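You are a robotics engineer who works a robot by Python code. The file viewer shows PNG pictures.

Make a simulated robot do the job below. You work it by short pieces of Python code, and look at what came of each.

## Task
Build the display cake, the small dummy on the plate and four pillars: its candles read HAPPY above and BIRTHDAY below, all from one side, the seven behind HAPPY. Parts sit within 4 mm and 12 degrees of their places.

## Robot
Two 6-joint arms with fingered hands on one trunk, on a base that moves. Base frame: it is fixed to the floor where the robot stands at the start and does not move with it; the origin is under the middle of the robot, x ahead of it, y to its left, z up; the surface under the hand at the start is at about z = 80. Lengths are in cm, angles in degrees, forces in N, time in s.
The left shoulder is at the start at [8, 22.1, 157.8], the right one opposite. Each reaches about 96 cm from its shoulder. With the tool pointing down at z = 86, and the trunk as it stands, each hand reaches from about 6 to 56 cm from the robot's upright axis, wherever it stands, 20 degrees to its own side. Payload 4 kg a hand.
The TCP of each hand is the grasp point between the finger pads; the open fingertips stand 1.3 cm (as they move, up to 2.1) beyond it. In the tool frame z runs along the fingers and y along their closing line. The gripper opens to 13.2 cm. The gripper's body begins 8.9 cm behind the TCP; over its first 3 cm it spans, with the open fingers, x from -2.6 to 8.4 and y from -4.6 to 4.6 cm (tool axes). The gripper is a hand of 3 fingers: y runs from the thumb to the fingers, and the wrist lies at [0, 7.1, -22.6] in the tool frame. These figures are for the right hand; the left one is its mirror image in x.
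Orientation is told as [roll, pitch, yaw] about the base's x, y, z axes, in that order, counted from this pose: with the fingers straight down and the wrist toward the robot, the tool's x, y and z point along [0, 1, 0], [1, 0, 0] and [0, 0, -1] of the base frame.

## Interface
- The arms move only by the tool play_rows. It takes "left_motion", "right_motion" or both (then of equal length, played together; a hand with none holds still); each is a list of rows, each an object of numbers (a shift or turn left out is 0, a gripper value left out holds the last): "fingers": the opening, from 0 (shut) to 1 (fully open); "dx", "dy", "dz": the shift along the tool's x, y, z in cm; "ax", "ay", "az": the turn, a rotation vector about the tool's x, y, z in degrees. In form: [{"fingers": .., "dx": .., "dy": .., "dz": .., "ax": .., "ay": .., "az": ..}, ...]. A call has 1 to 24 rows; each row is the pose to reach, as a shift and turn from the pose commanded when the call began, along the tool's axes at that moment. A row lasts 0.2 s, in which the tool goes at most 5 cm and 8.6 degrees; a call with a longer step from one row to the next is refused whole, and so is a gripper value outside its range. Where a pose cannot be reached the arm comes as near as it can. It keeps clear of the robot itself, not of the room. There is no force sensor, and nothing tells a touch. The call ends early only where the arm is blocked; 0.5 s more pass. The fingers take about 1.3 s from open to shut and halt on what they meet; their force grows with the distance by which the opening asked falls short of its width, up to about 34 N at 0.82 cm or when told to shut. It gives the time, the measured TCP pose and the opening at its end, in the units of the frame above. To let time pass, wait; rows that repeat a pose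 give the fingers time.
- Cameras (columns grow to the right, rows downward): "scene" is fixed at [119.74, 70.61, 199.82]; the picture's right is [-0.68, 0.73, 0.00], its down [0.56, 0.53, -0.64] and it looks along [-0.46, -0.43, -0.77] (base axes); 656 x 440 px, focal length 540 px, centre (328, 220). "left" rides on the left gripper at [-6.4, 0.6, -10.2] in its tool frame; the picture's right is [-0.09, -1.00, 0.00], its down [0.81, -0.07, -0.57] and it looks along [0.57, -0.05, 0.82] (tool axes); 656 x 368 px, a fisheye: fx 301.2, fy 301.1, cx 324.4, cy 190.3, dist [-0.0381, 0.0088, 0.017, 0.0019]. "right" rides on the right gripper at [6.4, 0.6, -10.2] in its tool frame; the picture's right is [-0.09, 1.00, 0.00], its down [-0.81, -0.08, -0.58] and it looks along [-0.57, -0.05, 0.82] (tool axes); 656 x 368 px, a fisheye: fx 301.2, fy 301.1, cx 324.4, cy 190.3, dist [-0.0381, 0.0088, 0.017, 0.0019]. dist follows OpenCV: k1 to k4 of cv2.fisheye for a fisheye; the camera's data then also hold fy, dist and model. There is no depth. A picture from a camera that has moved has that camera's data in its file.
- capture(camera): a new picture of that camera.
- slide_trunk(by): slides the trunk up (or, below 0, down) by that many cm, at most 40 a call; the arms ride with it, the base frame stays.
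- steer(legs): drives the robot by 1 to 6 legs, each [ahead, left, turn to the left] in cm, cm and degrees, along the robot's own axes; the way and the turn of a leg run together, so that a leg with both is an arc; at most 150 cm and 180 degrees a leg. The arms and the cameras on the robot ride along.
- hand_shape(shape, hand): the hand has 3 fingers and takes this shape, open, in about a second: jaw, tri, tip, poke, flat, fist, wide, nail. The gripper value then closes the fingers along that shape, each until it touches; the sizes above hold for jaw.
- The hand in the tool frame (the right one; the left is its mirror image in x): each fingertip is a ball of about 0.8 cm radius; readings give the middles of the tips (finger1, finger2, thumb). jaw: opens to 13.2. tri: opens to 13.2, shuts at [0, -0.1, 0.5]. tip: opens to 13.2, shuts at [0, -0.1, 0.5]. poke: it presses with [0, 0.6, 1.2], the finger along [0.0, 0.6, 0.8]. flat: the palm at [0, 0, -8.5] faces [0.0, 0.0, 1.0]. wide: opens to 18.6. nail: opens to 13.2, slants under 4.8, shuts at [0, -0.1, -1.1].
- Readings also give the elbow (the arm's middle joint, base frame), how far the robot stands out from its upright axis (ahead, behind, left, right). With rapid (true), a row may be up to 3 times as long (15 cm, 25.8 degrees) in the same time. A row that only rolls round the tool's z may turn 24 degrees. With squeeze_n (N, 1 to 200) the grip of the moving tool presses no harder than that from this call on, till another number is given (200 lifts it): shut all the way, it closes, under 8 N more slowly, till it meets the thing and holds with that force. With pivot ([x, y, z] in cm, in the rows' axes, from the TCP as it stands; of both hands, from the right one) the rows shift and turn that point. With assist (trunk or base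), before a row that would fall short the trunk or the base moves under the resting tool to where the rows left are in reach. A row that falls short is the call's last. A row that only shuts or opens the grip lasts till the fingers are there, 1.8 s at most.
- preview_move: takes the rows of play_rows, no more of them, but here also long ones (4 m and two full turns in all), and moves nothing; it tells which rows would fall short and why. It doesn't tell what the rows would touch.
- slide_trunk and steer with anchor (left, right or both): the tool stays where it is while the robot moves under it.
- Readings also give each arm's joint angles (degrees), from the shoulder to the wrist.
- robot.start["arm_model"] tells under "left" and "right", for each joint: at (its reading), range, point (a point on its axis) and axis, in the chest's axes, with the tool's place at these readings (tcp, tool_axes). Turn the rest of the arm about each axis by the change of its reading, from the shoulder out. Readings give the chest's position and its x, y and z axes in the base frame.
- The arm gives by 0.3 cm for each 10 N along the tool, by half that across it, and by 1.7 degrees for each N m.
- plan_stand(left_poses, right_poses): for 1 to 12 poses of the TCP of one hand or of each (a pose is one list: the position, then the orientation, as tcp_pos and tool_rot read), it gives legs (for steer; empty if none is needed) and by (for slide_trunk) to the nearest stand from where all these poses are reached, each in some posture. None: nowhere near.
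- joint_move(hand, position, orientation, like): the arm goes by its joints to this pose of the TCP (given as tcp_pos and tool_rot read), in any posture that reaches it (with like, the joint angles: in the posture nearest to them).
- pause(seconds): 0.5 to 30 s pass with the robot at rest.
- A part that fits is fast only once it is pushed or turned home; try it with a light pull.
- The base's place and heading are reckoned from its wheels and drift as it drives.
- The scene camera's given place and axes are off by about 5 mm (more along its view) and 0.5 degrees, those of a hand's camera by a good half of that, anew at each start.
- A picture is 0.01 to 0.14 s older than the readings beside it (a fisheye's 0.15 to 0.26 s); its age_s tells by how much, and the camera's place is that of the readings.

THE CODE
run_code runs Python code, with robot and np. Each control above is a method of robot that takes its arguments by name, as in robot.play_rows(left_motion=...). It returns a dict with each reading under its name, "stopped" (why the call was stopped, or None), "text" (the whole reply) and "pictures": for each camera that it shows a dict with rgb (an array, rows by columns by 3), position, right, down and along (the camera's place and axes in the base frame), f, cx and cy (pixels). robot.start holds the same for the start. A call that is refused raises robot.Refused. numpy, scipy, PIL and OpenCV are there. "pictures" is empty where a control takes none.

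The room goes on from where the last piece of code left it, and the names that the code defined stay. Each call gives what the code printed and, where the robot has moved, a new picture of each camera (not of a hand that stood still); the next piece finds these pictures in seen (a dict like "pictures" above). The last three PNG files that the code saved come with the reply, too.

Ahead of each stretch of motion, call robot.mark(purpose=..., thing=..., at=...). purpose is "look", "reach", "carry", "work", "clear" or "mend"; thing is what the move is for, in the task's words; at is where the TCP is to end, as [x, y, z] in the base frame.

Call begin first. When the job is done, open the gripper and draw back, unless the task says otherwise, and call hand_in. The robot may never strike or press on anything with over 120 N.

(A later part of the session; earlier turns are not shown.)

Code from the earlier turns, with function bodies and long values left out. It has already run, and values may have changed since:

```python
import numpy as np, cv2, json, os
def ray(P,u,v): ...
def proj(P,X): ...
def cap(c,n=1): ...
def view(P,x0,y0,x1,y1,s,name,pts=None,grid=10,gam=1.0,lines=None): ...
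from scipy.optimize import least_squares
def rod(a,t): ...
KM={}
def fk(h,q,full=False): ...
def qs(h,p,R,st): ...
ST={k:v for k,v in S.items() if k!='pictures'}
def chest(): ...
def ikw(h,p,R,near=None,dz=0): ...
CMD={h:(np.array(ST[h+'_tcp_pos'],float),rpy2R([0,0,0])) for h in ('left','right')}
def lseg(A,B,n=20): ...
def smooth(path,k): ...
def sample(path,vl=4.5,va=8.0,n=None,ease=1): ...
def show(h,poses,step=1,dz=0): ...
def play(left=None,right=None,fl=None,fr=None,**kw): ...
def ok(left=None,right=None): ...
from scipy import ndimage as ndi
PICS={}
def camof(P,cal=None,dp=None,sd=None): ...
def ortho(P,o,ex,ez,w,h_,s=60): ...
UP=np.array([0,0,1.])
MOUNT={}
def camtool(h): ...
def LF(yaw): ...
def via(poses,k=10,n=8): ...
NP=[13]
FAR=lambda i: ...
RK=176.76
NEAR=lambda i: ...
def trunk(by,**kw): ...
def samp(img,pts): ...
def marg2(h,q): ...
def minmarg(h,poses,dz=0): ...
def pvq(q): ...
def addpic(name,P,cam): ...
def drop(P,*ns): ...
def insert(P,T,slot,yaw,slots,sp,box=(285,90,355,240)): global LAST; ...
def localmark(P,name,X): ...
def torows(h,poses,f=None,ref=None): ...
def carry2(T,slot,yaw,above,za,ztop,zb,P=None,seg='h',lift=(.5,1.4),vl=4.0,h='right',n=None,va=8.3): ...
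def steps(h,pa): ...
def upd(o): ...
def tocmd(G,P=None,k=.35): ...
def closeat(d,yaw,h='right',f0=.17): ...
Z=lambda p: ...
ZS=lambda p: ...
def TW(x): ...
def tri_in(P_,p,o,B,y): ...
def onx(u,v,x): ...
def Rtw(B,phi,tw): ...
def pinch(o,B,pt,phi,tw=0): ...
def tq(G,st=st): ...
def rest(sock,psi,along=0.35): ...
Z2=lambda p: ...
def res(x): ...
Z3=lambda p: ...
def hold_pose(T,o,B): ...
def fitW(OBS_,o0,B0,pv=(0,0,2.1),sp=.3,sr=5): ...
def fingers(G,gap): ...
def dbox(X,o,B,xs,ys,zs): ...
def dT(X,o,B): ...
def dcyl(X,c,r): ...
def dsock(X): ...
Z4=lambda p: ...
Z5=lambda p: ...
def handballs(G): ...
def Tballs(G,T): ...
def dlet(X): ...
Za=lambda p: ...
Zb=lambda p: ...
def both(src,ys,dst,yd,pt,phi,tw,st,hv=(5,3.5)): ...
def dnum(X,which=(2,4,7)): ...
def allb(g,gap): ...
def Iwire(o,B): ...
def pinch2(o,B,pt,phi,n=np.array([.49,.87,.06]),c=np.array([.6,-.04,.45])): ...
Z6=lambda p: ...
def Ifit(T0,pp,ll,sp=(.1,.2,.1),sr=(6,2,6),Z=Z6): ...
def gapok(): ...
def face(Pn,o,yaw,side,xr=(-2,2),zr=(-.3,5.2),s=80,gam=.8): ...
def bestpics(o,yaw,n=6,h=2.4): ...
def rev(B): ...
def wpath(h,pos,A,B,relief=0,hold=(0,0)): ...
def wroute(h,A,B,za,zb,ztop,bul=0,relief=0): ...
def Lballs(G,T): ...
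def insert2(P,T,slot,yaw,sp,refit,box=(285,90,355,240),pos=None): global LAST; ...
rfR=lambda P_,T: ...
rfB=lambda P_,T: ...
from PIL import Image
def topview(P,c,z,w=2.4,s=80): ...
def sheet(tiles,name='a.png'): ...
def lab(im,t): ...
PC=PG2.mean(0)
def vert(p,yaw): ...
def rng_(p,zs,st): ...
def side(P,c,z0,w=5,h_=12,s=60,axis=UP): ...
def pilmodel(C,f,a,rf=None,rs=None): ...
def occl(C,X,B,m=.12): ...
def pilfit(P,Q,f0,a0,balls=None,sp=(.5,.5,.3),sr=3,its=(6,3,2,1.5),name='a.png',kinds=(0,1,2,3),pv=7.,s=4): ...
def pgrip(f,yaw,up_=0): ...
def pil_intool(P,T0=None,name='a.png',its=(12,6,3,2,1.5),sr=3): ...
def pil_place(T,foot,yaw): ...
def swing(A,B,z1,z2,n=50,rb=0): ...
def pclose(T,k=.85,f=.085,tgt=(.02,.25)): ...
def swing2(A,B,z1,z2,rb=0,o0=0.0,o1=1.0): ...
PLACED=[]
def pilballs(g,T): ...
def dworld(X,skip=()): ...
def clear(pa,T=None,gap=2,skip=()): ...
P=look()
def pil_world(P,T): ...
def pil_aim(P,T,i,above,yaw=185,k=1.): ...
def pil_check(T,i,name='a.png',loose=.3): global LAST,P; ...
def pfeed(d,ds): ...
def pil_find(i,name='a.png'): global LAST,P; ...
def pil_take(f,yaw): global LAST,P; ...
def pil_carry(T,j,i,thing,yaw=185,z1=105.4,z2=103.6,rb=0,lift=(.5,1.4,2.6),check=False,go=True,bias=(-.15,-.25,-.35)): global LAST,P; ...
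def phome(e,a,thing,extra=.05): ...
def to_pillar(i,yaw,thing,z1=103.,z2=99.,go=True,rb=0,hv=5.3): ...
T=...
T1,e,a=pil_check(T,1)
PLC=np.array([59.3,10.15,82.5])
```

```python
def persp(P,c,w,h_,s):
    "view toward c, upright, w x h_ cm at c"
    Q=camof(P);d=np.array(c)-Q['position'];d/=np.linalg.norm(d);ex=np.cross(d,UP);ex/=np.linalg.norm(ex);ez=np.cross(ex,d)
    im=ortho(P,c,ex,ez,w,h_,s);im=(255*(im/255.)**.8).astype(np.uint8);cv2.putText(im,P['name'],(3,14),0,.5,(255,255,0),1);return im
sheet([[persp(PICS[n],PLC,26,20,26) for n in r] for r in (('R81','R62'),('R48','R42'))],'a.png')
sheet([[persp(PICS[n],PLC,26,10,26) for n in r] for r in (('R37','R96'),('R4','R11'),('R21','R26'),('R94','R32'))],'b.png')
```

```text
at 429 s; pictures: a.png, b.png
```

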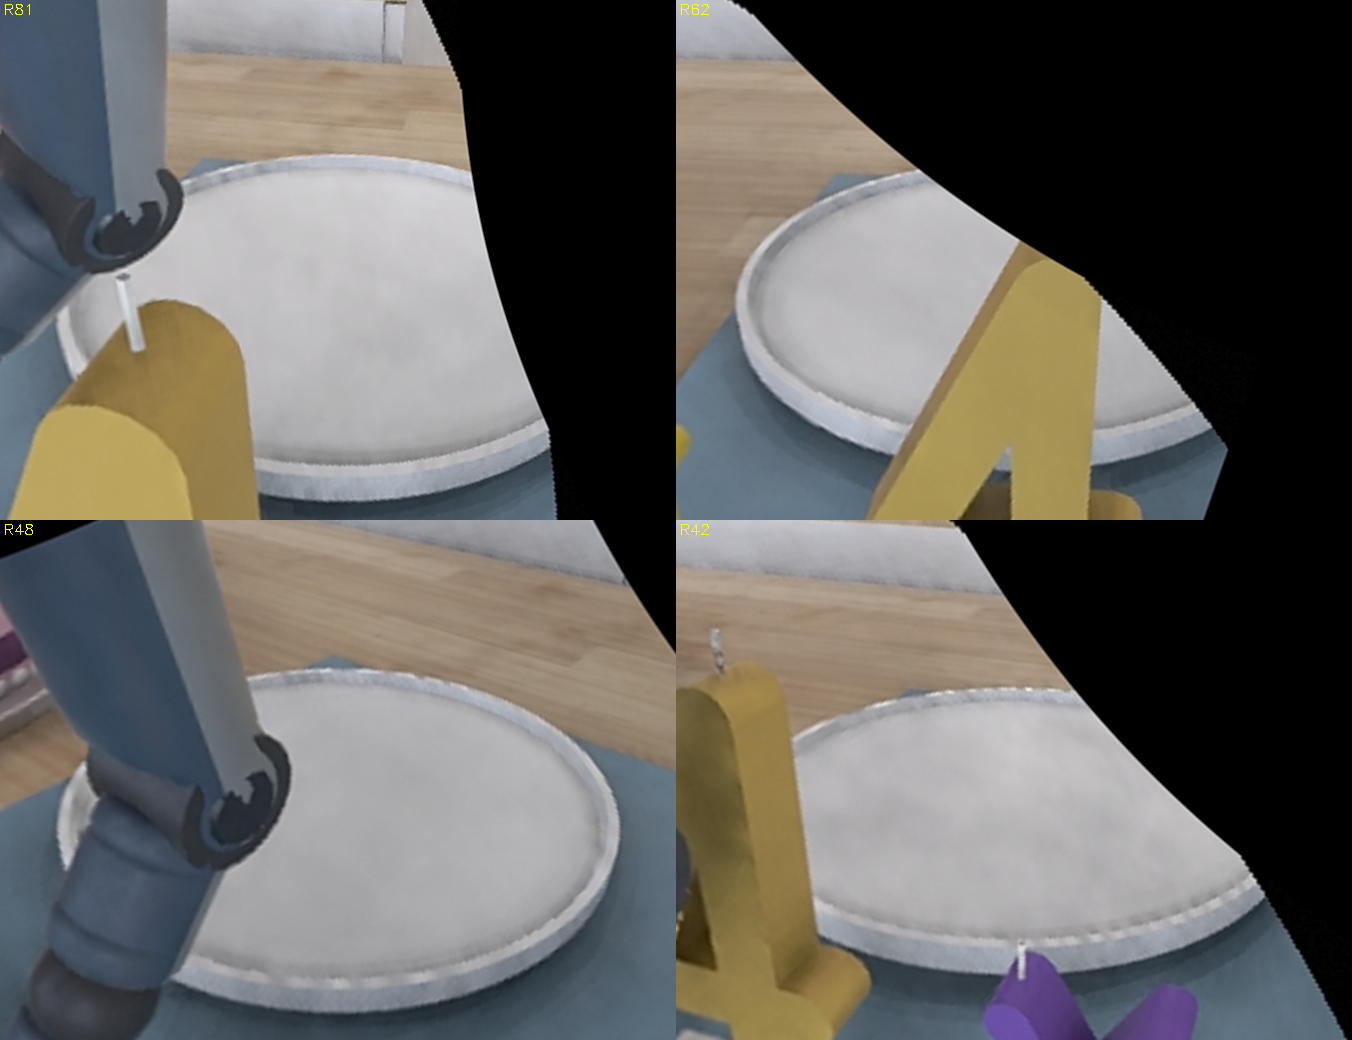

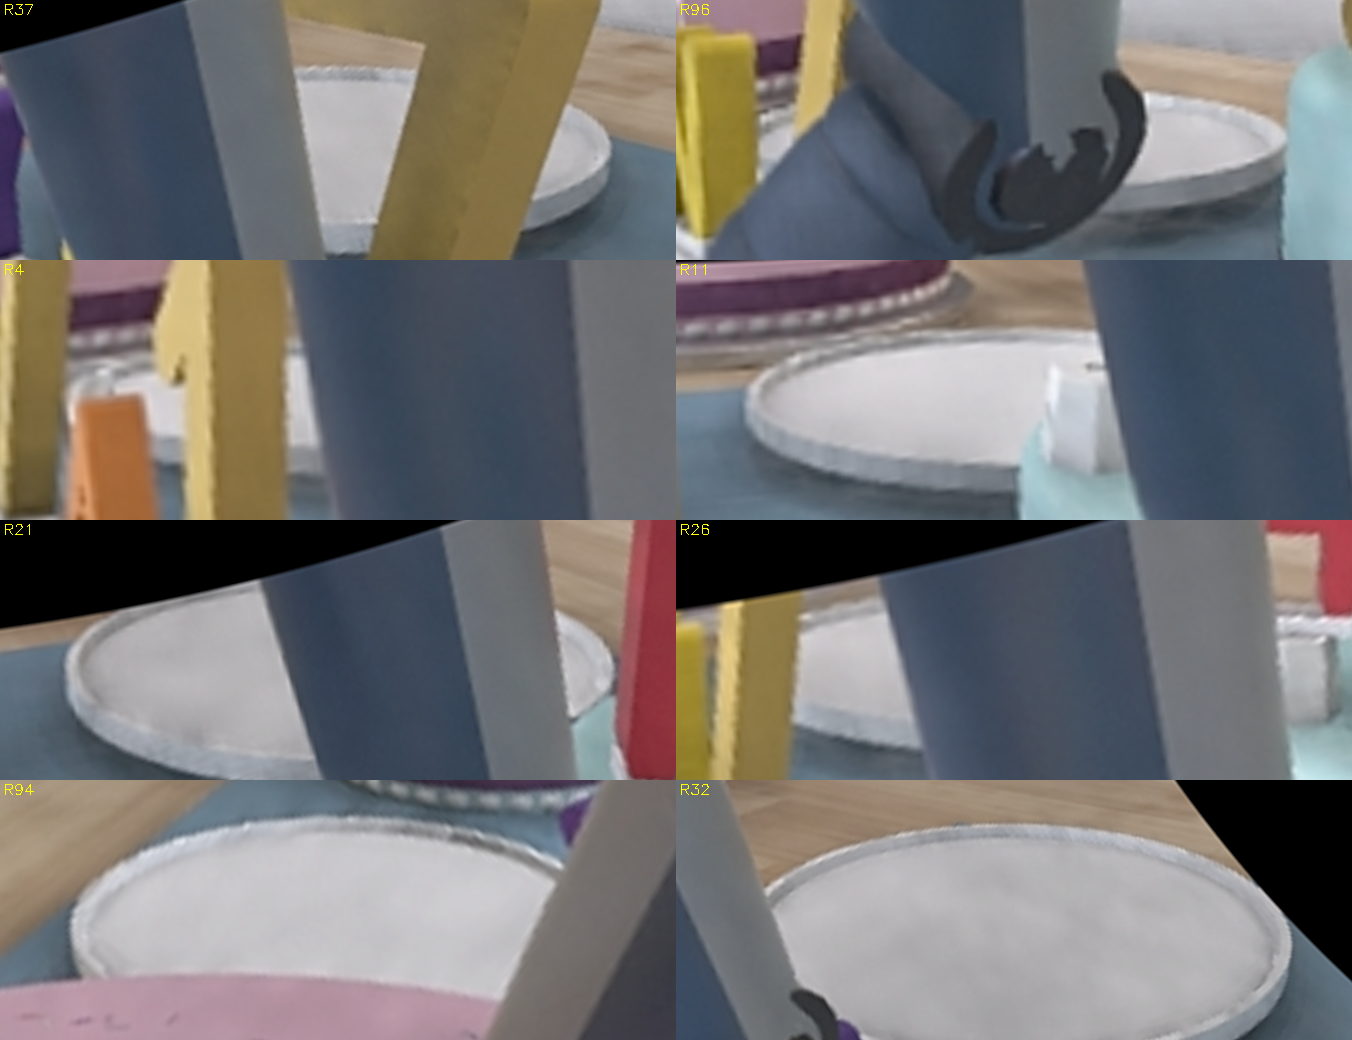

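```python
S=addpic('S30',cap('scene',6),'scene')
def topmap(P,z,x0=20,x1=90,y0=-40,y1=70,s=12):
    im=np.ascontiguousarray(ortho(P,[(x0+x1)/2,(y0+y1)/2,z],[0,-1,0],[1,0,0],y1-y0,x1-x0,s))
    for x in range(x0,x1+1,10): v=int((x1-x)*s);cv2.line(im,(0,v),(im.shape[1],v),(255,255,0),1);cv2.putText(im,str(x),(2,v-2),0,.45,(255,255,0),1)
    for y in range(y0,y1+1,10): u=int((y1-y)*s);cv2.line(im,(u,0),(u,im.shape[0]),(255,255,0),1);cv2.putText(im,str(y),(u+2,12),0,.45,(255,255,0),1)
    return im
Image.fromarray(topmap(S,81)).save('a.png')
print([FAR(i).round(1).tolist() for i in range(9)]);print([NEAR(i).round(1).tolist() for i in range(9)])
print(KM['left'].keys(),KM['left']['w_tool'],KM['right']['w_tool'],MOUNT)
view(S,440,0,656,260,4,'b.png',gam=.7)
```

```text
[[39.9, -33.5, 84.1], [40.3, -27.3, 84.1], [40.6, -21.2, 84.1], [41.0, -15.0, 84.1], [41.3, -8.8, 84.1], [41.7, -2.6, 84.1], [42.0, 3.6, 84.1], [42.4, 9.8, 84.1], [42.7, 16.0, 84.1]]
[[32.1, -39.3, 82.6], [32.4, -33.1, 82.6], [32.8, -26.9, 82.6], [33.1, -20.8, 82.6], [33.5, -14.6, 82.6], [33.8, -8.4, 82.6], [34.2, -2.2, 82.6], [34.5, 4.0, 82.6], [34.9, 10.2, 82.6]]
dict_keys(['ax', 'pt', 'at', 'rng', 'tcp', 'R', 'w_tool', 'a6_tool', 'L1', 'L2', 'e0']) [  0.     7.06 -22.56] [  0.     7.08 -22.55] {'left': (array([ -6.4,   0.6, -10.2]), array([[-0.09,  0.82,  0.57],
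       [-1.  , -0.08, -0.05],
       [ 0.  , -0.57,  0.82]])), 'right': (array([  6.4,   0.6, -10.2]), array([[-0.09, -0.81, -0.57],
       [ 1.  , -0.08, -0.05],
       [-0.  , -0.58,  0.82]]))}
at 429 s; pictures: a.png, b.png
```

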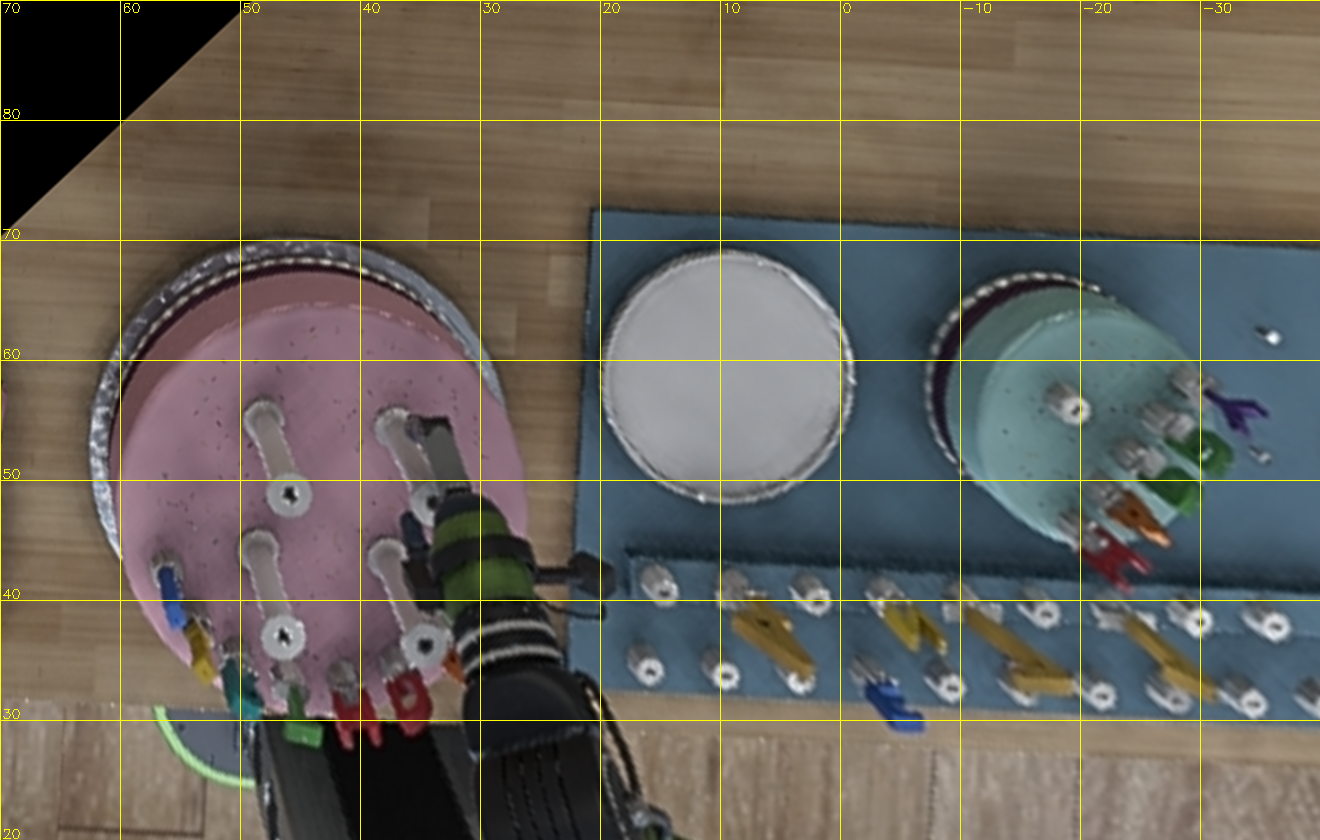

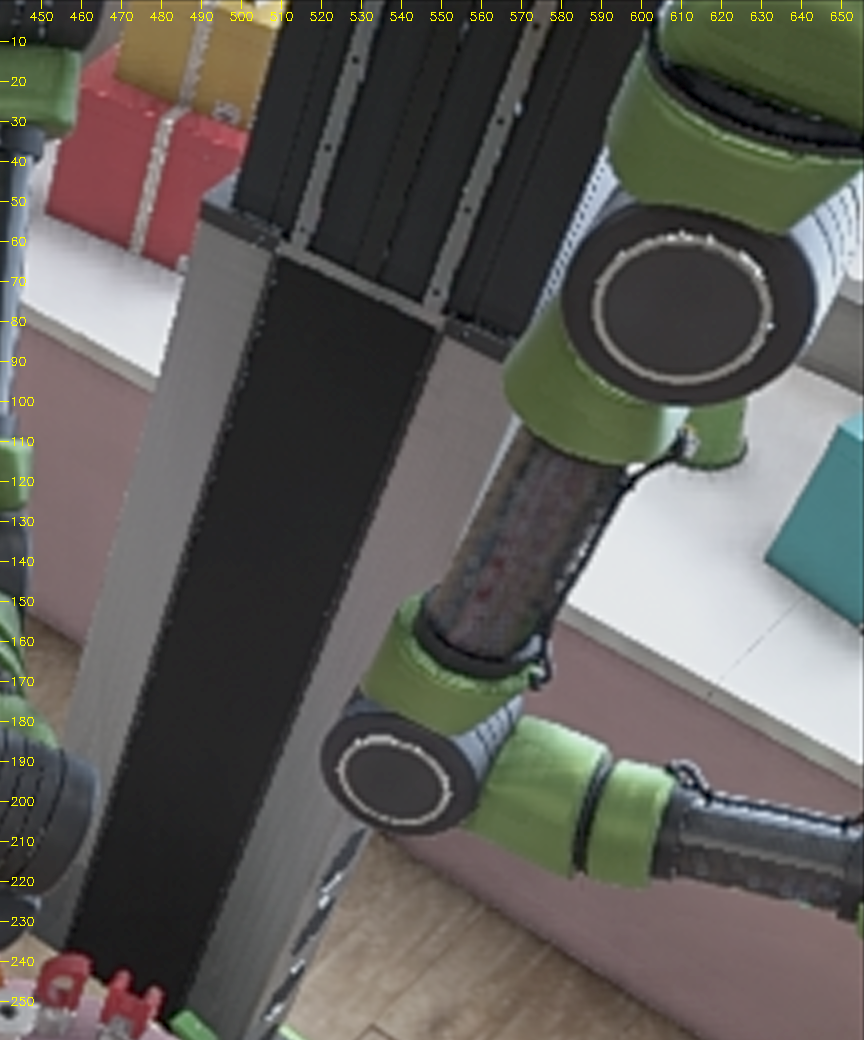

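```python
def dirv(a): return np.array([np.cos(np.radians(a)),np.sin(np.radians(a)),0.])
def rimR(az,tilt,thumb_out=True):
    "hand at azimuth az of a round thing, leaning outward by tilt, closing line in the radial plane"
    o=dirv(az);t=np.radians(tilt);z=-UP*np.cos(t)-o*np.sin(t);y=(-o*np.cos(t)+UP*np.sin(t))*(1 if thumb_out else -1);return np.c_[np.cross(y,z),y,z]
def rimpose(c,az,tilt,thumb_out=True,r=10.1):
    R=rimR(az,tilt,thumb_out);return np.array(c)+dirv(az)*r-R@[0,-.05,.43],R
def m_(h,G,st):
    o=qs(h,*G,st)
    return -99 if not o else int(marg2(h,o[0]))
PT=np.r_[PC[:2],100.2]
for to in (True,False):
 for by,cz in ((27.16,135),(27.16,143),(27.16,150),(27.16,157),(20,150),(12,150)):
  st_=(2.3,by,0,cz);s='%d by %d cz %d '%(to,by,cz)
  for c in (PLC,PT):
    s+=' || '
    for psi in (50,70,90,110,130): s+=' %d:(%d,%d)'%(psi,m_('left',rimpose(c,psi,35,to),st_),m_('right',rimpose(c,psi+180,35,to),st_))
  print(s)
```

```text
1 by 27 cz 135  ||  50:(3,3) 70:(20,7) 90:(11,12) 110:(6,19) 130:(3,17) ||  50:(-4,-26) 70:(-10,-23) 90:(-17,-17) 110:(-23,-10) 130:(-28,0)
1 by 27 cz 143  ||  50:(-99,16) 70:(10,20) 90:(22,25) 110:(19,17) 130:(16,5) ||  50:(5,-13) 70:(0,-11) 90:(-5,-6) 110:(-9,0) 130:(-13,9)
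1 by 27 cz 150  ||  50:(-99,28) 70:(-99,26) 90:(12,18) 110:(21,4) 130:(24,-99) ||  50:(16,-2) 70:(10,0) 90:(5,4) 110:(1,11) 130:(-1,18)
1 by 27 cz 157  ||  50:(-99,23) 70:(-99,16) 90:(-99,-1) 110:(7,-99) 130:(14,-99) ||  50:(21,8) 70:(21,10) 90:(16,15) 110:(12,22) 130:(10,10)
1 by 20 cz 150  ||  50:(-99,27) 70:(-99,27) 90:(17,20) 110:(24,8) 130:(27,-99) ||  50:(18,0) 70:(13,1) 90:(7,6) 110:(3,14) 130:(0,10)
1 by 12 cz 150  ||  50:(-99,26) 70:(6,27) 90:(19,20) 110:(27,8) 130:(26,-99) ||  50:(18,4) 70:(17,5) 90:(11,11) 110:(6,14) 130:(1,-99)
0 by 27 cz 135  ||  50:(-99,32) 70:(7,14) 90:(27,0) 110:(36,-99) 130:(37,-99) ||  50:(-31,6) 70:(-20,24) 90:(-7,28) 110:(5,12) 130:(16,0)
0 by 27 cz 143  ||  50:(-99,34) 70:(-99,18) 90:(17,6) 110:(29,-99) 130:(34,-99) ||  50:(-24,13) 70:(-18,33) 90:(-6,32) 110:(6,15) 130:(23,3)
0 by 27 cz 150  ||  50:(-99,25) 70:(-99,13) 90:(-99,-99) 110:(19,-99) 130:(26,-99) ||  50:(-99,23) 70:(-14,42) 90:(-4,34) 110:(8,18) 130:(24,-99)
0 by 27 cz 157  ||  50:(-99,13) 70:(-99,-99) 90:(-99,-99) 110:(-99,-99) 130:(13,-99) ||  50:(-99,40) 70:(-99,36) 90:(0,28) 110:(11,12) 130:(25,-99)
0 by 20 cz 150  ||  50:(-99,28) 70:(-99,18) 90:(1,-99) 110:(21,-99) 130:(28,-99) ||  50:(-99,4) 70:(-15,40) 90:(-9,32) 110:(2,18) 130:(17,-99)
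0 by 12 cz 150  ||  50:(-99,29) 70:(-99,21) 90:(0,-99) 110:(21,-99) 130:(29,-99) ||  50:(-99,-2) 70:(-99,35) 90:(-12,27) 110:(-3,10) 130:(10,-99)
at 429 s; pictures: none, as the robot has not moved
```

```python
def lookpose(c,phi,tilt,h='right'):
    t=np.radians(tilt);z=dirv(phi)*np.sin(t)-UP*np.cos(t);y=dirv(phi+(90 if h=='right' else -90));R=np.c_[np.cross(y,z),y,z]
    return np.array(c,float)-R@camtool(h)['position'],R
def camat(G,h='right'):
    Q=dict(camtool(h))
    for k in ('right','down','along'): Q[k]=G[1]@Q[k]
    Q['position']=G[0]+G[1]@Q['position'];return Q
st=(2.67,27.16,-.8,139.4)
t=np.arange(36)*np.pi/18;ring=np.c_[np.cos(t),np.sin(t),0*t]
for c in ((31,24,85),(34,23.5,85),(28,24,85)):
  for phi in (-10,0,10,20):
    G=lookpose(c,phi,60);Q=camat(G);X=np.r_[np.r_[PLC[:2],81.9]+10.24*ring,np.r_[PLC[:2],81]+7.07*ring];u=proj(Q,X);B=allb(G,5.1);o=qs('right',*G,st)
    q=o[0];ps=fk('right',q,True)[2]+[2.9,27.4,139.4]
    print(c,phi,'tcp',G[0].round(1),tq(G,st),'u',u[:,0].min().round(),u[:,0].max().round(),'v',u[:,1].min().round(),u[:,1].max().round(),'hidden',occl(Q['position'],X,fingers(G,5.1)).sum(),{k:round(float(v),1) for k,v in dworld(B).items() if k in('cakeL','num','cake')},'low',(B[:,2]-B[:,3]).min().round(1),'elbow',ps[2].round(0),'wrist',ps[4].round(0))
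```

```text
(31, 24, 85) -10 tcp [42.8 21.2 85.7] [-63, -12, 100, -64, -113, -8] m1 u 155.0 351.0 v 120.0 153.0 hidden 0 {'cakeL': 7.8, 'num': 4.0, 'cake': 4.8} low 83.4 elbow [  9.   2. 102.] wrist [24. 32. 97.]
(31, 24, 85) 0 tcp [43.1 23.2 85.7] [-64, -14, 102, -66, -105, -11] m10 u 104.0 299.0 v 125.0 158.0 hidden 0 {'cakeL': 6.7, 'num': 4.8, 'cake': 3.3} low 83.4 elbow [  8.   0. 102.] wrist [23. 31. 97.]
(31, 24, 85) 10 tcp [43.1 25.4 85.7] [-64, -17, 104, -67, -96, -15] m18 u 52.0 246.0 v 129.0 164.0 hidden 0 {'cakeL': 5.8, 'num': 5.9, 'cake': 1.8} low 83.4 elbow [  7.  -1. 102.] wrist [22. 29. 97.]
(31, 24, 85) 20 tcp [42.6 27.4 85.7] [-64, -19, 106, -67, -87, -18] m28 u -4.0 195.0 v 134.0 169.0 hidden 0 {'cakeL': 5.2, 'num': 7.4, 'cake': 0.6} low 83.4 elbow [  7.  -3. 103.] wrist [21. 28. 97.]
(34, 23.5, 85) -10 tcp [45.8 20.7 85.7] [-58, -10, 98, -65, -108, -10] m6 u 135.0 352.0 v 115.0 152.0 hidden 0 {'cakeL': 6.7, 'num': 2.5, 'cake': 3.9} low 83.4 elbow [  9.   3. 102.] wrist [27. 31. 97.]
(34, 23.5, 85) 0 tcp [46.1 22.7 85.7] [-58, -13, 101, -67, -100, -14] m15 u 84.0 300.0 v 119.0 158.0 hidden 0 {'cakeL': 5.7, 'num': 3.7, 'cake': 2.3} low 83.4 elbow [  8.   1. 102.] wrist [26. 30. 97.]
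(34, 23.5, 85) 10 tcp [46.1 24.9 85.7] [-58, -15, 103, -67, -91, -17] m24 u 31.0 248.0 v 124.0 163.0 hidden 0 {'cakeL': 4.8, 'num': 5.3, 'cake': 1.0} low 83.4 elbow [  7.  -0. 102.] wrist [25. 29. 97.]
(34, 23.5, 85) 20 tcp [45.6 26.9 85.7] [-58, -18, 105, -68, -81, -21] m34 u -29.0 196.0 v 128.0 169.0 hidden 0 {'cakeL': 4.2, 'num': 6.9, 'cake': -0.5} low 83.4 elbow [  6.  -1. 103.] wrist [24. 27. 97.]
(28, 24, 85) -10 tcp [39.8 21.2 85.7] [-68, -14, 102, -63, -118, -5] m-2 u 174.0 355.0 v 124.0 153.0 hidden 0 {'cakeL': 9.4, 'num': 5.1, 'cake': 6.3} low 83.4 elbow [  9.   0. 102.] wrist [21. 32. 97.]
(28, 24, 85) 0 tcp [40.1 23.2 85.7] [-70, -16, 103, -65, -110, -9] m5 u 123.0 302.0 v 129.0 158.0 hidden 0 {'cakeL': 8.2, 'num': 6.3, 'cake': 4.9} low 83.4 elbow [  8.  -1. 102.] wrist [20. 31. 97.]
(28, 24, 85) 10 tcp [40.1 25.4 85.7] [-70, -19, 105, -66, -101, -12] m13 u 72.0 250.0 v 133.0 164.0 hidden 0 {'cakeL': 7.4, 'num': 7.1, 'cake': 3.5} low 83.4 elbow [  8.  -3. 103.] wrist [19. 29. 97.]
(28, 24, 85) 20 tcp [39.6 27.4 85.7] [-71, -21, 107, -67, -92, -15] m22 u 18.0 198.0 v 138.0 169.0 hidden 0 {'cakeL': 6.8, 'num': 8.2, 'cake': 2.5} low 83.4 elbow [  7.  -4. 103.] wrist [18. 28. 97.]
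at 429 s; pictures: none, as the robot has not moved
```

```python
def armballs(h,G,st_=None):
    if st_ is None: q=ikw(h,*G);c,C=chest()
    else:
        o=qs(h,*G,st_);q=o[0] if o else None;C=rod(UP,np.radians(st_[2]));c=np.array([st_[0]+.4,st_[1]+.15,st_[3]])
    if q is None: return np.zeros((0,4))
    ps=fk(h,q,True)[2]@C.T+c;w=ps[4];e=ps[2];hb=G[0]+G[1]@[0,0,-14.5];out=[]
    for t in np.linspace(0,1,5): out.append(np.r_[hb+(w-hb)*t,4.6+t*1.9])
    for t in np.linspace(.15,1,7): out.append(np.r_[w+(e-w)*t,5 if t<.8 else 7])
    return np.array(out)
def clear2(h,pa,gap=5,st_=None,A=None):
    L=[A or CMD[h]]+list(pa);F=[g for a,b in zip(L[:-1],L[1:]) for g in lseg(a,b,2)[1:]];D_=[]
    for g in F:
        gm=g if h=='right' else (g[0],g[1]*[-1,1,1])
        B=np.r_[allb(gm,gap),armballs(h,g,st_)];d=dworld(B);d.pop('peg');d['table']=(B[:,2]-B[:,3]).min()-80.8;d['rack']=min(min(dcyl(B,FAR(i),1.2) for i in range(9)),dbox(B,NEAR(6),LF(RK),(-1.5,1.5),(-.9,.9),(0,5.1)),dbox(B,FAR(5),LF(RK),(-1.7,1.7),(-.9,.9),(0,5.1)));D_.append(d)
    print(h,{k:(round(float(min(d[k] for d in D_)),1),int(np.argmin([d[k] for d in D_]))//2) for k in D_[0]})
GL=lookpose((33,22.5,85),2,60);print(GL[0],tq(GL,st))
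A=CMD['right'];A4=(A[0]+UP*4,A[1])
_c=ST['chest position'];ST['chest position']=[_c[0],_c[1],_c[2]+4]
pos=np.array([p for p,_ in via([(np.array(x,float),A[1]) for x in (A4[0],A4[0]+[0,-1.5,1.5],[55,27,101],[48,22,93],GL[0])],6)])
pl_=smooth(wpath('right',pos,A4,GL),2);pa=sample(pl_,4.5,8.2);print(len(pa),minmarg('right',pa));clear2('right',pa,4.8,A=A4);show('right',pa,2)
ST['chest position']=_c
```

```text
[45.13 22.16 85.67] [-59, -15, 103, -67, -98, -14] m16
17 (17.6, 16)
right {'cakeL': (3.3, 12), 'dumL': (28.3, 14), 'num': (3.0, 15), 'dummy': (25.9, 14), 'cake': (3.2, 15), 'pil': (1.3, 0), 'table': (2.6, 16), 'rack': (1.6, 16)}
0 [ 59.27  38.75 101.64] [  -2.   -2. -178.] (array([ -38.,   32.,   90.,  -19.,  -89., -150.]), np.float64(22.5))
2 [ 58.79  36.63 102.37] [ -9.   1. 169.] (array([ -37.,   27.,   99.,  -24.,  -90., -137.]), np.float64(25.1))
4 [ 57.94  34.4  102.12] [-16.   2. 155.] (array([ -36.,   21.,  106.,  -28.,  -91., -124.]), np.float64(24.3))
6 [ 57.02  32.08 101.77] [-24.   2. 141.] (array([ -36.,   15.,  112.,  -33.,  -92., -110.]), np.float64(23.5))
8 [ 56.03  29.6  101.39] [-32.   0. 128.] (array([-36.,   9., 117., -39., -92., -95.]), np.float64(22.5))
10 [ 54.65  26.99 100.5 ] [-39.  -3. 115.] (array([-38.,   3., 121., -45., -93., -78.]), np.float64(21.5))
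12 [51.52 24.51 97.02] [-46.  -5. 102.] (array([-43.,  -6., 121., -53., -95., -56.]), np.float64(20.1))
14 [47.48 22.07 91.59] [-56.  -4.  93.] (array([-51., -14., 115., -62., -97., -29.]), np.float64(18.4))
16 [45.13 22.16 85.67] [-60.   0.  92.] (array([-58., -15., 102., -67., -97., -14.]), np.float64(17.6))
at 429 s; pictures: none, as the robot has not moved
```

```python
trunk(4)
A4=CMD['right']
pos=np.array([p for p,_ in via([(np.array(x,float),A4[1]) for x in (A4[0],A4[0]+[0,-1.5,1.7],[55,27,101],[48,22.3,93],GL[0]+[0,.2,0])],6)])
pa=sample(smooth(wpath('right',pos,A4,(GL[0]+[0,.2,0],GL[1])),2),4.5,8.3);clear2('right',pa,4.8)
if ok(right=pa):
    robot.mark(purpose='look',thing='plate',at=[float(x) for x in GL[0]])
    play(right=pa)
    upd(robot.pause(seconds=.5));NP[0]+=1;PLOW=addpic('R%d'%NP[0],cap('right',8),'right');P=LAST=PLOW
    view(P,70,90,330,190,5,'a.png',gam=.7)
```

```text
left [11.38 82.11 84.8 ] err [-0.07 -0.24  0.02] [ 100.  -11.  117.   36. -102.   93.]
right [ 59.45  39.63 101.23] err [0.15 0.31 0.09] [ -39.   33.   88.  -19.  -89. -152.]
chest [2.99, 27.43, 139.33]
right {'cakeL': (3.2, 11), 'dumL': (28.5, 13), 'num': (3.2, 14), 'dummy': (26.1, 13), 'cake': (3.0, 14), 'pil': (1.3, 0), 'table': (2.6, 15), 'rack': (1.7, 15)}
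right 16 rows (17.2, 15) every row is in reach
right t 434.0 at [45.   22.74 85.81] [-60.1, -0.1, 91.8] err [-0.13  0.38  0.14] [ 0.1 -0.1 -0.2] gap 4.79 q [-59. -14. 102. -67. -99. -14.] chest [2.89, 27.38, 139.3]
at 435 s; pictures: scene, right, left, a.png
```

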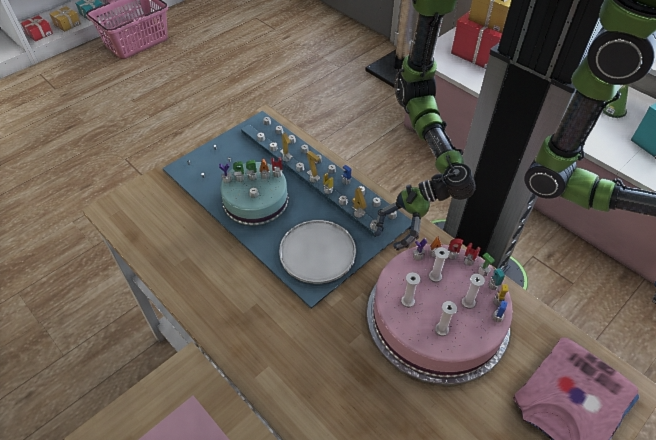

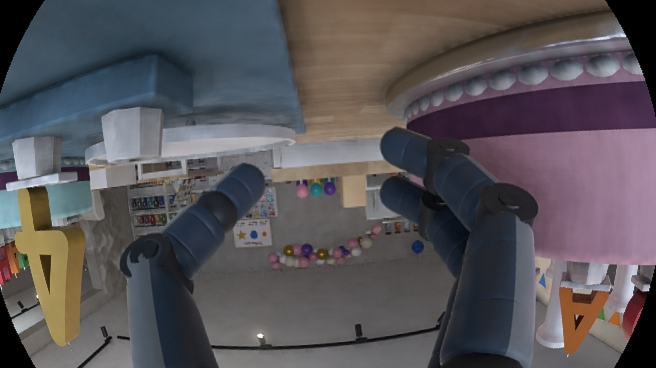

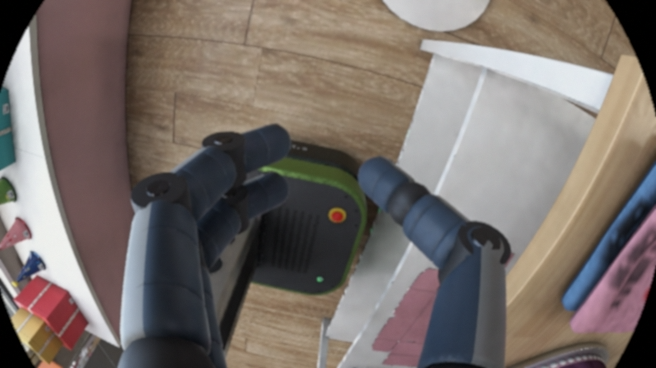

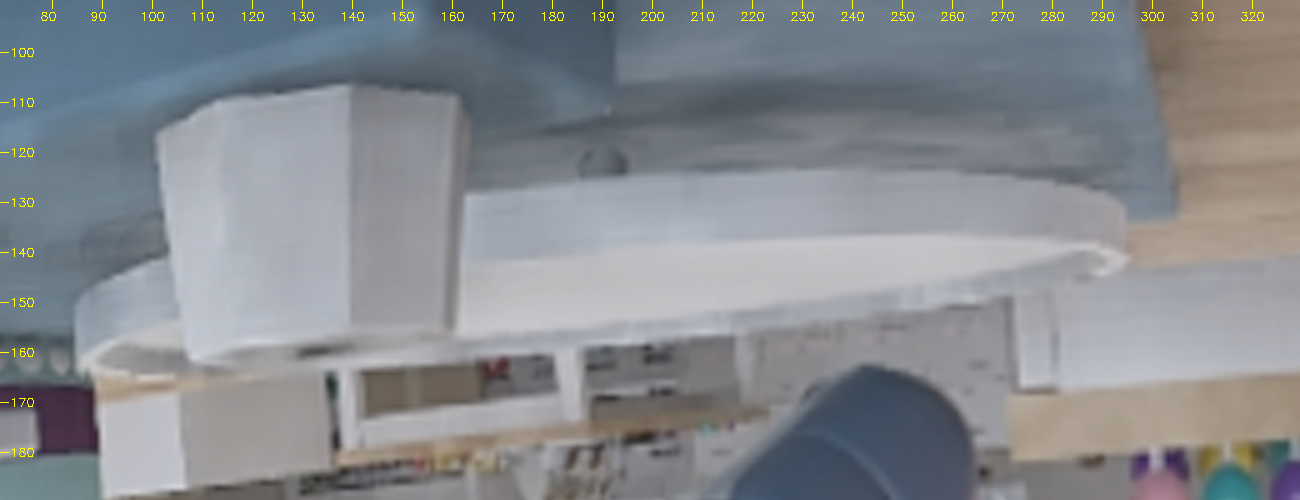

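```python
def perspf(P,c,w,h_,s,lo=None,hi=None):
    Q=camof(P);d=np.array(c)-Q['position'];d/=np.linalg.norm(d);ex=np.cross(d,UP);ex/=np.linalg.norm(ex);ez=np.cross(ex,d)
    P2=dict(P);P2['rgb']=P['f32'];im=ortho(P2,c,ex,ez,w,h_,s)
    if lo is not None: im=(im-lo)/(hi-lo)*255
    return np.clip(im,0,255).astype(np.uint8)
sheet([[perspf(P,[59.3,10.15,81.3],24,6,56)],[perspf(P,[59.3,10.15,81.3],24,6,56,50,170)]],'a.png')
Q=camof(P)
view(P,170,105,215,150,20,'b.png',gam=.7,grid=5)
view(P,70,90,330,190,5,'c.png',gam=.7,lines=[proj(Q,np.r_[PLC[:2],z]+r*np.r_[ring,ring[:1]]) for r,z in ((10.24,81.9),(10.24,82.8),(7.07,80.8))])
print(Q['position'])
```

```text
[33.1  23.1  84.96]
at 435 s; pictures: a.png, b.png, c.png
```

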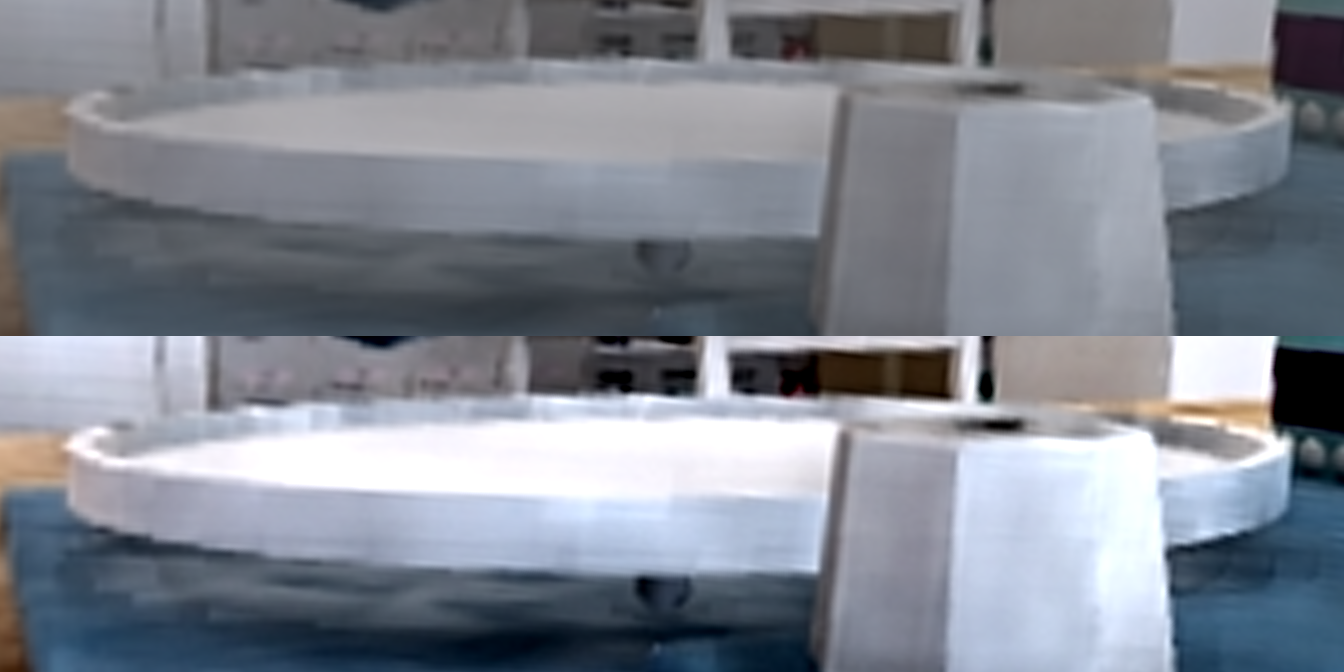

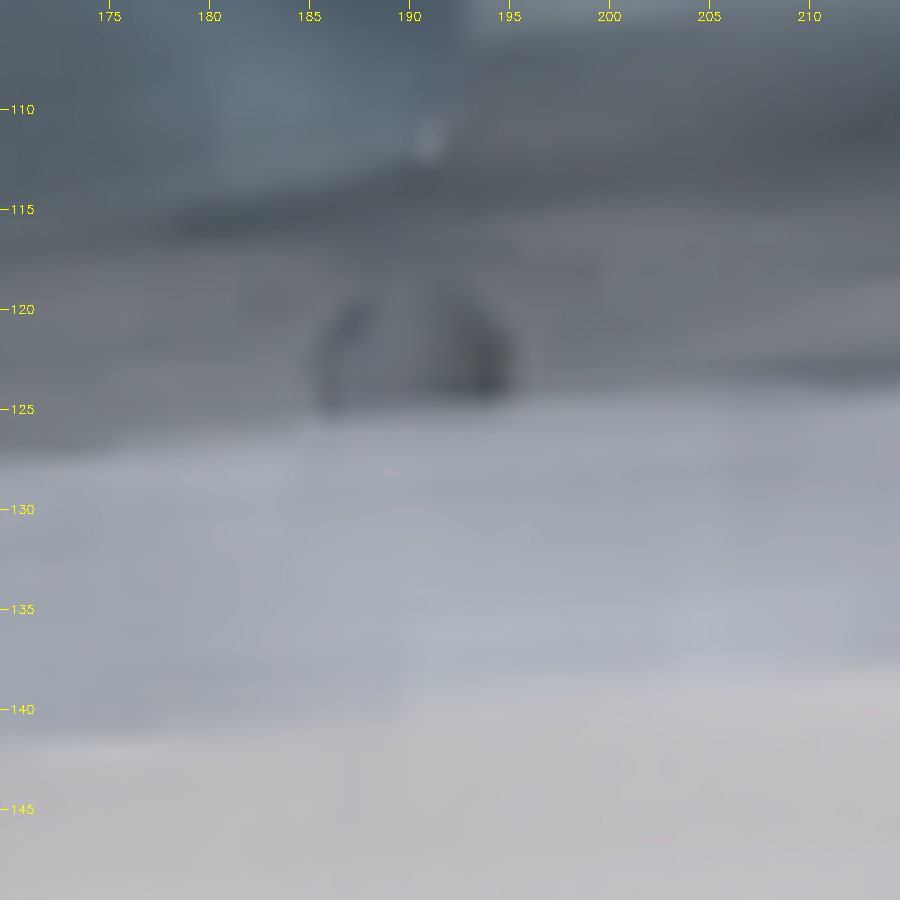

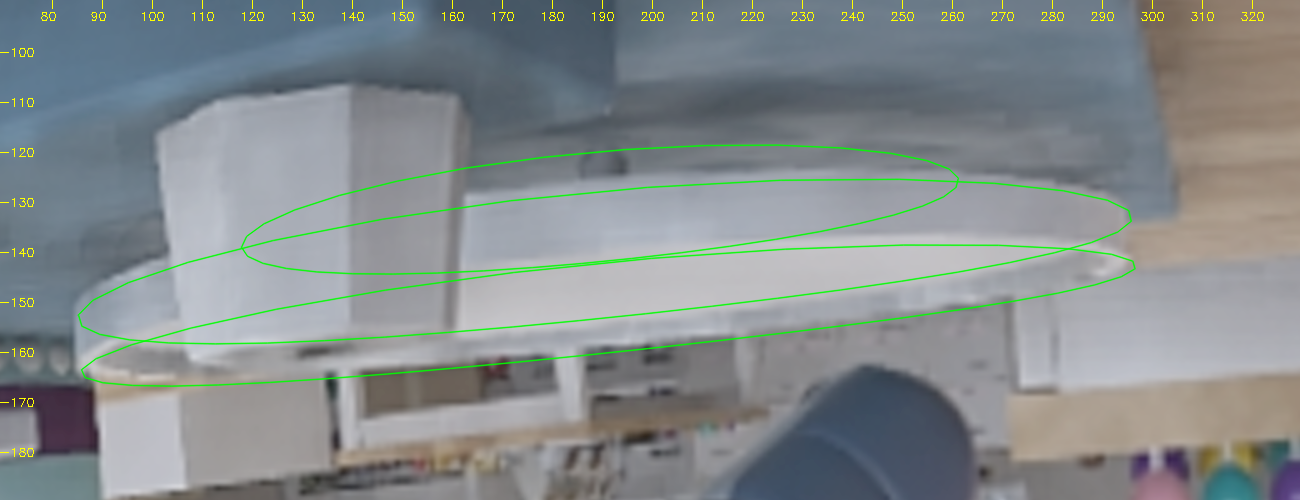

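```python
def edgesnap(P,u,n,r,mode='col',sig=.5):
    img=ndi.gaussian_filter(P['f32'],(sig,sig,0));d=np.arange(-r-1,r+1.01,.125);pr=samp(img,u[:,None]+d[None,:,None]*n[:,None])
    dp_=pr[:,8:]-pr[:,:-8];lum=dp_.mean(-1,keepdims=True);dd=d[4:-4]
    g={'col':np.sqrt((.6*lum[...,0])**2+4*((dp_-lum)**2).mean(-1)),'dark':-lum[...,0],'bright':lum[...,0]}[mode]
    j=(g*np.exp(-(dd/(1.5*r))**2)).argmax(1);return u+dd[j][:,None]*n,g[np.arange(len(u)),j],np.abs(dd[j])<r
def circ(c,r,z,t): return np.c_[c[0]+r*np.cos(t),c[1]+r*np.sin(t),np.full(len(t),z)]
Q=camof(PLOW);C=Q['position']
def mdl(x):
    c=x[:2];R_=x[4];d=C[:2]-c;a0=np.arctan2(d[1],d[0]);tt=np.arccos(R_/np.linalg.norm(d));X=[];N=[]
    t=a0+np.radians(np.r_[np.linspace(-58,5,16),np.linspace(47,62,4)])
    X.append(circ(c,R_,x[2],t));N.append(np.tile(-UP,(len(t),1)))
    t=a0+np.radians(np.linspace(-45,5,12));X.append(circ(c,R_,x[3],t));N.append(np.tile(UP,(len(t),1)))
    t=a0+np.pi+np.radians(np.linspace(-5,60,12));X.append(circ(c,R_,x[3],t));N.append(np.tile(UP,(len(t),1)))
    for sg in (1,-1):
        for z in np.linspace(x[2]+.2,x[3]-.2,4): X.append(circ(c,R_,z,np.array([a0+sg*tt])));N.append(np.array([dirv(np.degrees(a0+sg*tt))]))
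    return np.vstack(X),np.vstack(N)
x=np.array([59.3,10.1,81.8,82.68,10.24])
for r in (3,2,1.5):
    X,N=mdl(x);u=proj(Q,X);n=proj(Q,X+.01*N)-u;n/=np.linalg.norm(n,axis=1)[:,None];E_,g,good=edgesnap(PLOW,u,n,r)
    res=lambda x:((E_-proj(Q,mdl(x)[0]))*n).sum(1)
    x=least_squares(lambda x:np.r_[res(x)[good]/.3,(x[4]-10.24)/.01],x,loss='soft_l1').x
print(x,res(x).round(1))
view(PLOW,70,90,330,190,5,'a.png',gam=.7,pts=E_,lines=[proj(Q,np.r_[x[:2],z]+r*np.r_[ring,ring[:1]]) for r,z in ((x[4],x[2]),(x[4],x[3]))])
for uvp in ((190.3,123),(190.0,118.4),(185.2,123.5),(195.4,122.5)):
    w=ray(Q,*uvp);d=C[:2]-x[:2];a_=w[:2]@w[:2];b_=d@w[:2];s_=(-b_-np.sqrt(b_*b_-a_*(d@d-7.071**2)))/a_;X=C+s_*w;print(uvp,X,np.degrees(np.arctan2(*(X[:2]-x[:2])[::-1])))
for v in (122,123,124): print(v,PLOW['f32'][v,182:199].mean(-1).round(0))
```

```text
[59.35 10.   81.74 82.65 10.24] [ 0.1  0.1  0.3 -0.2  0.   0.1 -0.2  0.1 -0.4  0.1 -0.1 -0.5  0.1  0.3  0.3 -0.4 -0.1  0.3  0.  -0.1  0.3 -0.2  0.3  0.  -0.1 -0.1  0.   0.1  0.  -0.4  0.1
  0.  -0.6 -0.4  0.3 -0.1  0.1  0.1  0.1  0.  -0.2  0.  -0.1  0.5 -0.1  0.   0.   0.1  0.2  0.1 -0.  -0.4]
(190.3, 123) [53.12 13.35 81.02] 151.74396861039216
(190.0, 118.4) [53.12 13.34 80.68] 151.82433885446628
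(185.2, 123.5) [52.95 13.   81.03] 154.8906985138905
(195.4, 122.5) [53.31 13.68 81.01] 148.58950601602902
122 [87. 88. 89. 82. 70. 73. 77. 79. 77. 71. 64. 56. 52. 66. 85. 84. 84.]
123 [91. 92. 92. 82. 73. 79. 78. 78. 76. 70. 63. 57. 52. 69. 88. 88. 89.]
124 [96. 97. 97. 89. 73. 79. 78. 78. 75. 70. 63. 57. 53. 74. 93. 98. 98.]
at 435 s; pictures: a.png
```

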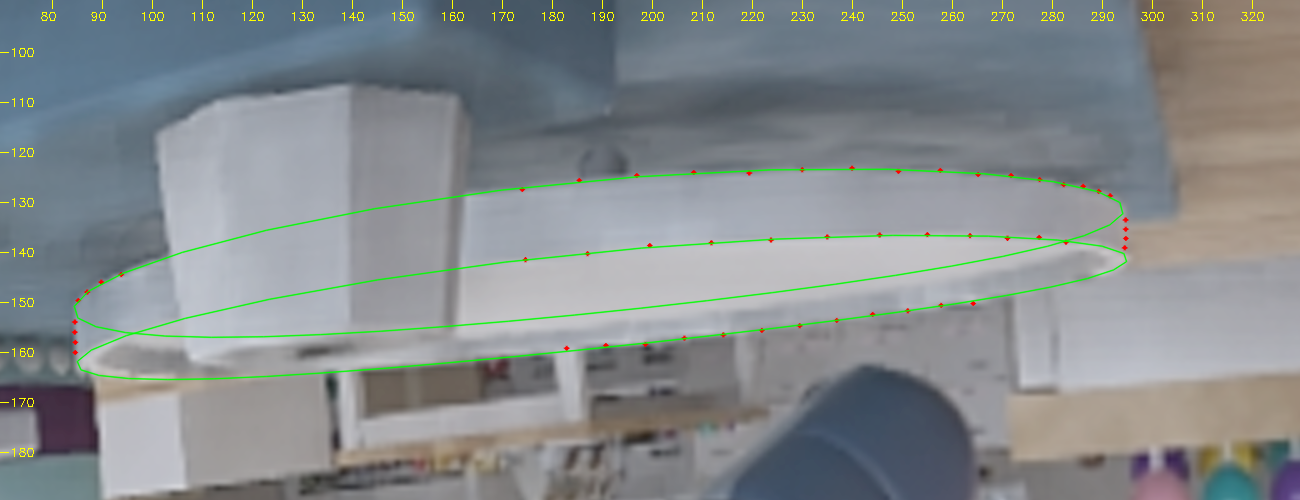

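```python
PLX=x.copy();PEGB=151.75
def section(P,c,az,r,z0,z1,w=3,s=150):
    "vertical cylinder patch at radius r"
    Q=camof(P);a=np.radians(az)+(np.arange(int(w*s))/s-w/2)/r;zz=z1-(np.arange(int((z1-z0)*s))+.5)/s
    X=np.stack(np.broadcast_arrays(c[0]+r*np.cos(a)[None],c[1]+r*np.sin(a)[None],zz[:,None]),-1);m=proj(Q,X.reshape(-1,3)).reshape(len(zz),len(a),2).astype(np.float32)
    return cv2.remap(P['f32'],m[...,0],m[...,1],cv2.INTER_CUBIC),zz
im,zz=section(PLOW,PLX,-20,9.95,81.5,83.3,w=8,s=20)
print(np.c_[zz,im.mean(1)].round(2))
def radial(P,c,az,z,r0=9,r1=11,s=25,w=3):
    Q=camof(P);rr=np.arange(r0,r1,1/s);a=np.radians(az)+np.linspace(-w/2,w/2,30)/10
    X=np.stack(np.broadcast_arrays(c[0]+rr[:,None]*np.cos(a)[None],c[1]+rr[:,None]*np.sin(a)[None],z),-1);m=proj(Q,X.reshape(-1,3)).reshape(len(rr),len(a),2).astype(np.float32)
    return rr,cv2.remap(P['f32'],m[...,0],m[...,1],cv2.INTER_CUBIC).mean(1)
sheet([[np.clip((ortho({**PICS[n],'rgb':PICS[n]['f32']},[59.3,10.15,82.8],[0,-1,0],[1,0,0],23,23,30)-60)*1.6,0,255).astype(np.uint8) for n in ('R48','R81')]],'a.png')
```

```text
[[ 83.28  88.92  87.62  90.35]
 [ 83.22  85.78  84.41  87.08]
 [ 83.18  82.88  81.45  84.09]
 [ 83.12  81.56  80.05  82.66]
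 [ 83.08  81.99  80.45  83.04]
 [ 83.02  83.29  81.7   84.31]
 [ 82.98  84.41  82.8   85.48]
 [ 82.92  84.74  83.16  86.  ]
 [ 82.88  84.38  82.94  86.05]
 [ 82.82  84.12  82.98  86.5 ]
 [ 82.78  87.14  86.51  90.61]
 [ 82.72  96.33  96.38 101.22]
 [ 82.68 111.57 112.38 118.08]
 [ 82.62 129.37 131.03 137.63]
 [ 82.58 142.94 145.38 152.85]
 [ 82.52 148.59 151.76 159.98]
 [ 82.48 147.39 151.14 159.96]
 [ 82.42 142.95 147.06 156.29]
 [ 82.38 139.01 143.3  152.68]
 [ 82.32 136.49 140.72 150.02]
 [ 82.28 135.57 139.53 148.51]
 [ 82.22 137.02 140.49 148.97]
 [ 82.18 141.46 144.27 152.1 ]
 [ 82.12 148.58 150.61 157.71]
 [ 82.08 156.86 158.1  164.47]
 [ 82.02 164.68 165.15 170.85]
 [ 81.98 170.46 170.27 175.42]
 [ 81.92 173.63 172.93 177.69]
 [ 81.88 174.69 173.64 178.13]
 [ 81.82 174.43 173.18 177.5 ]
 [ 81.77 173.89 172.54 176.74]
 [ 81.72 173.39 171.99 176.13]
 [ 81.68 172.9  171.52 175.61]
 [ 81.62 172.51 171.16 175.2 ]
 [ 81.58 172.14 170.82 174.82]]
at 435 s; pictures: a.png
```

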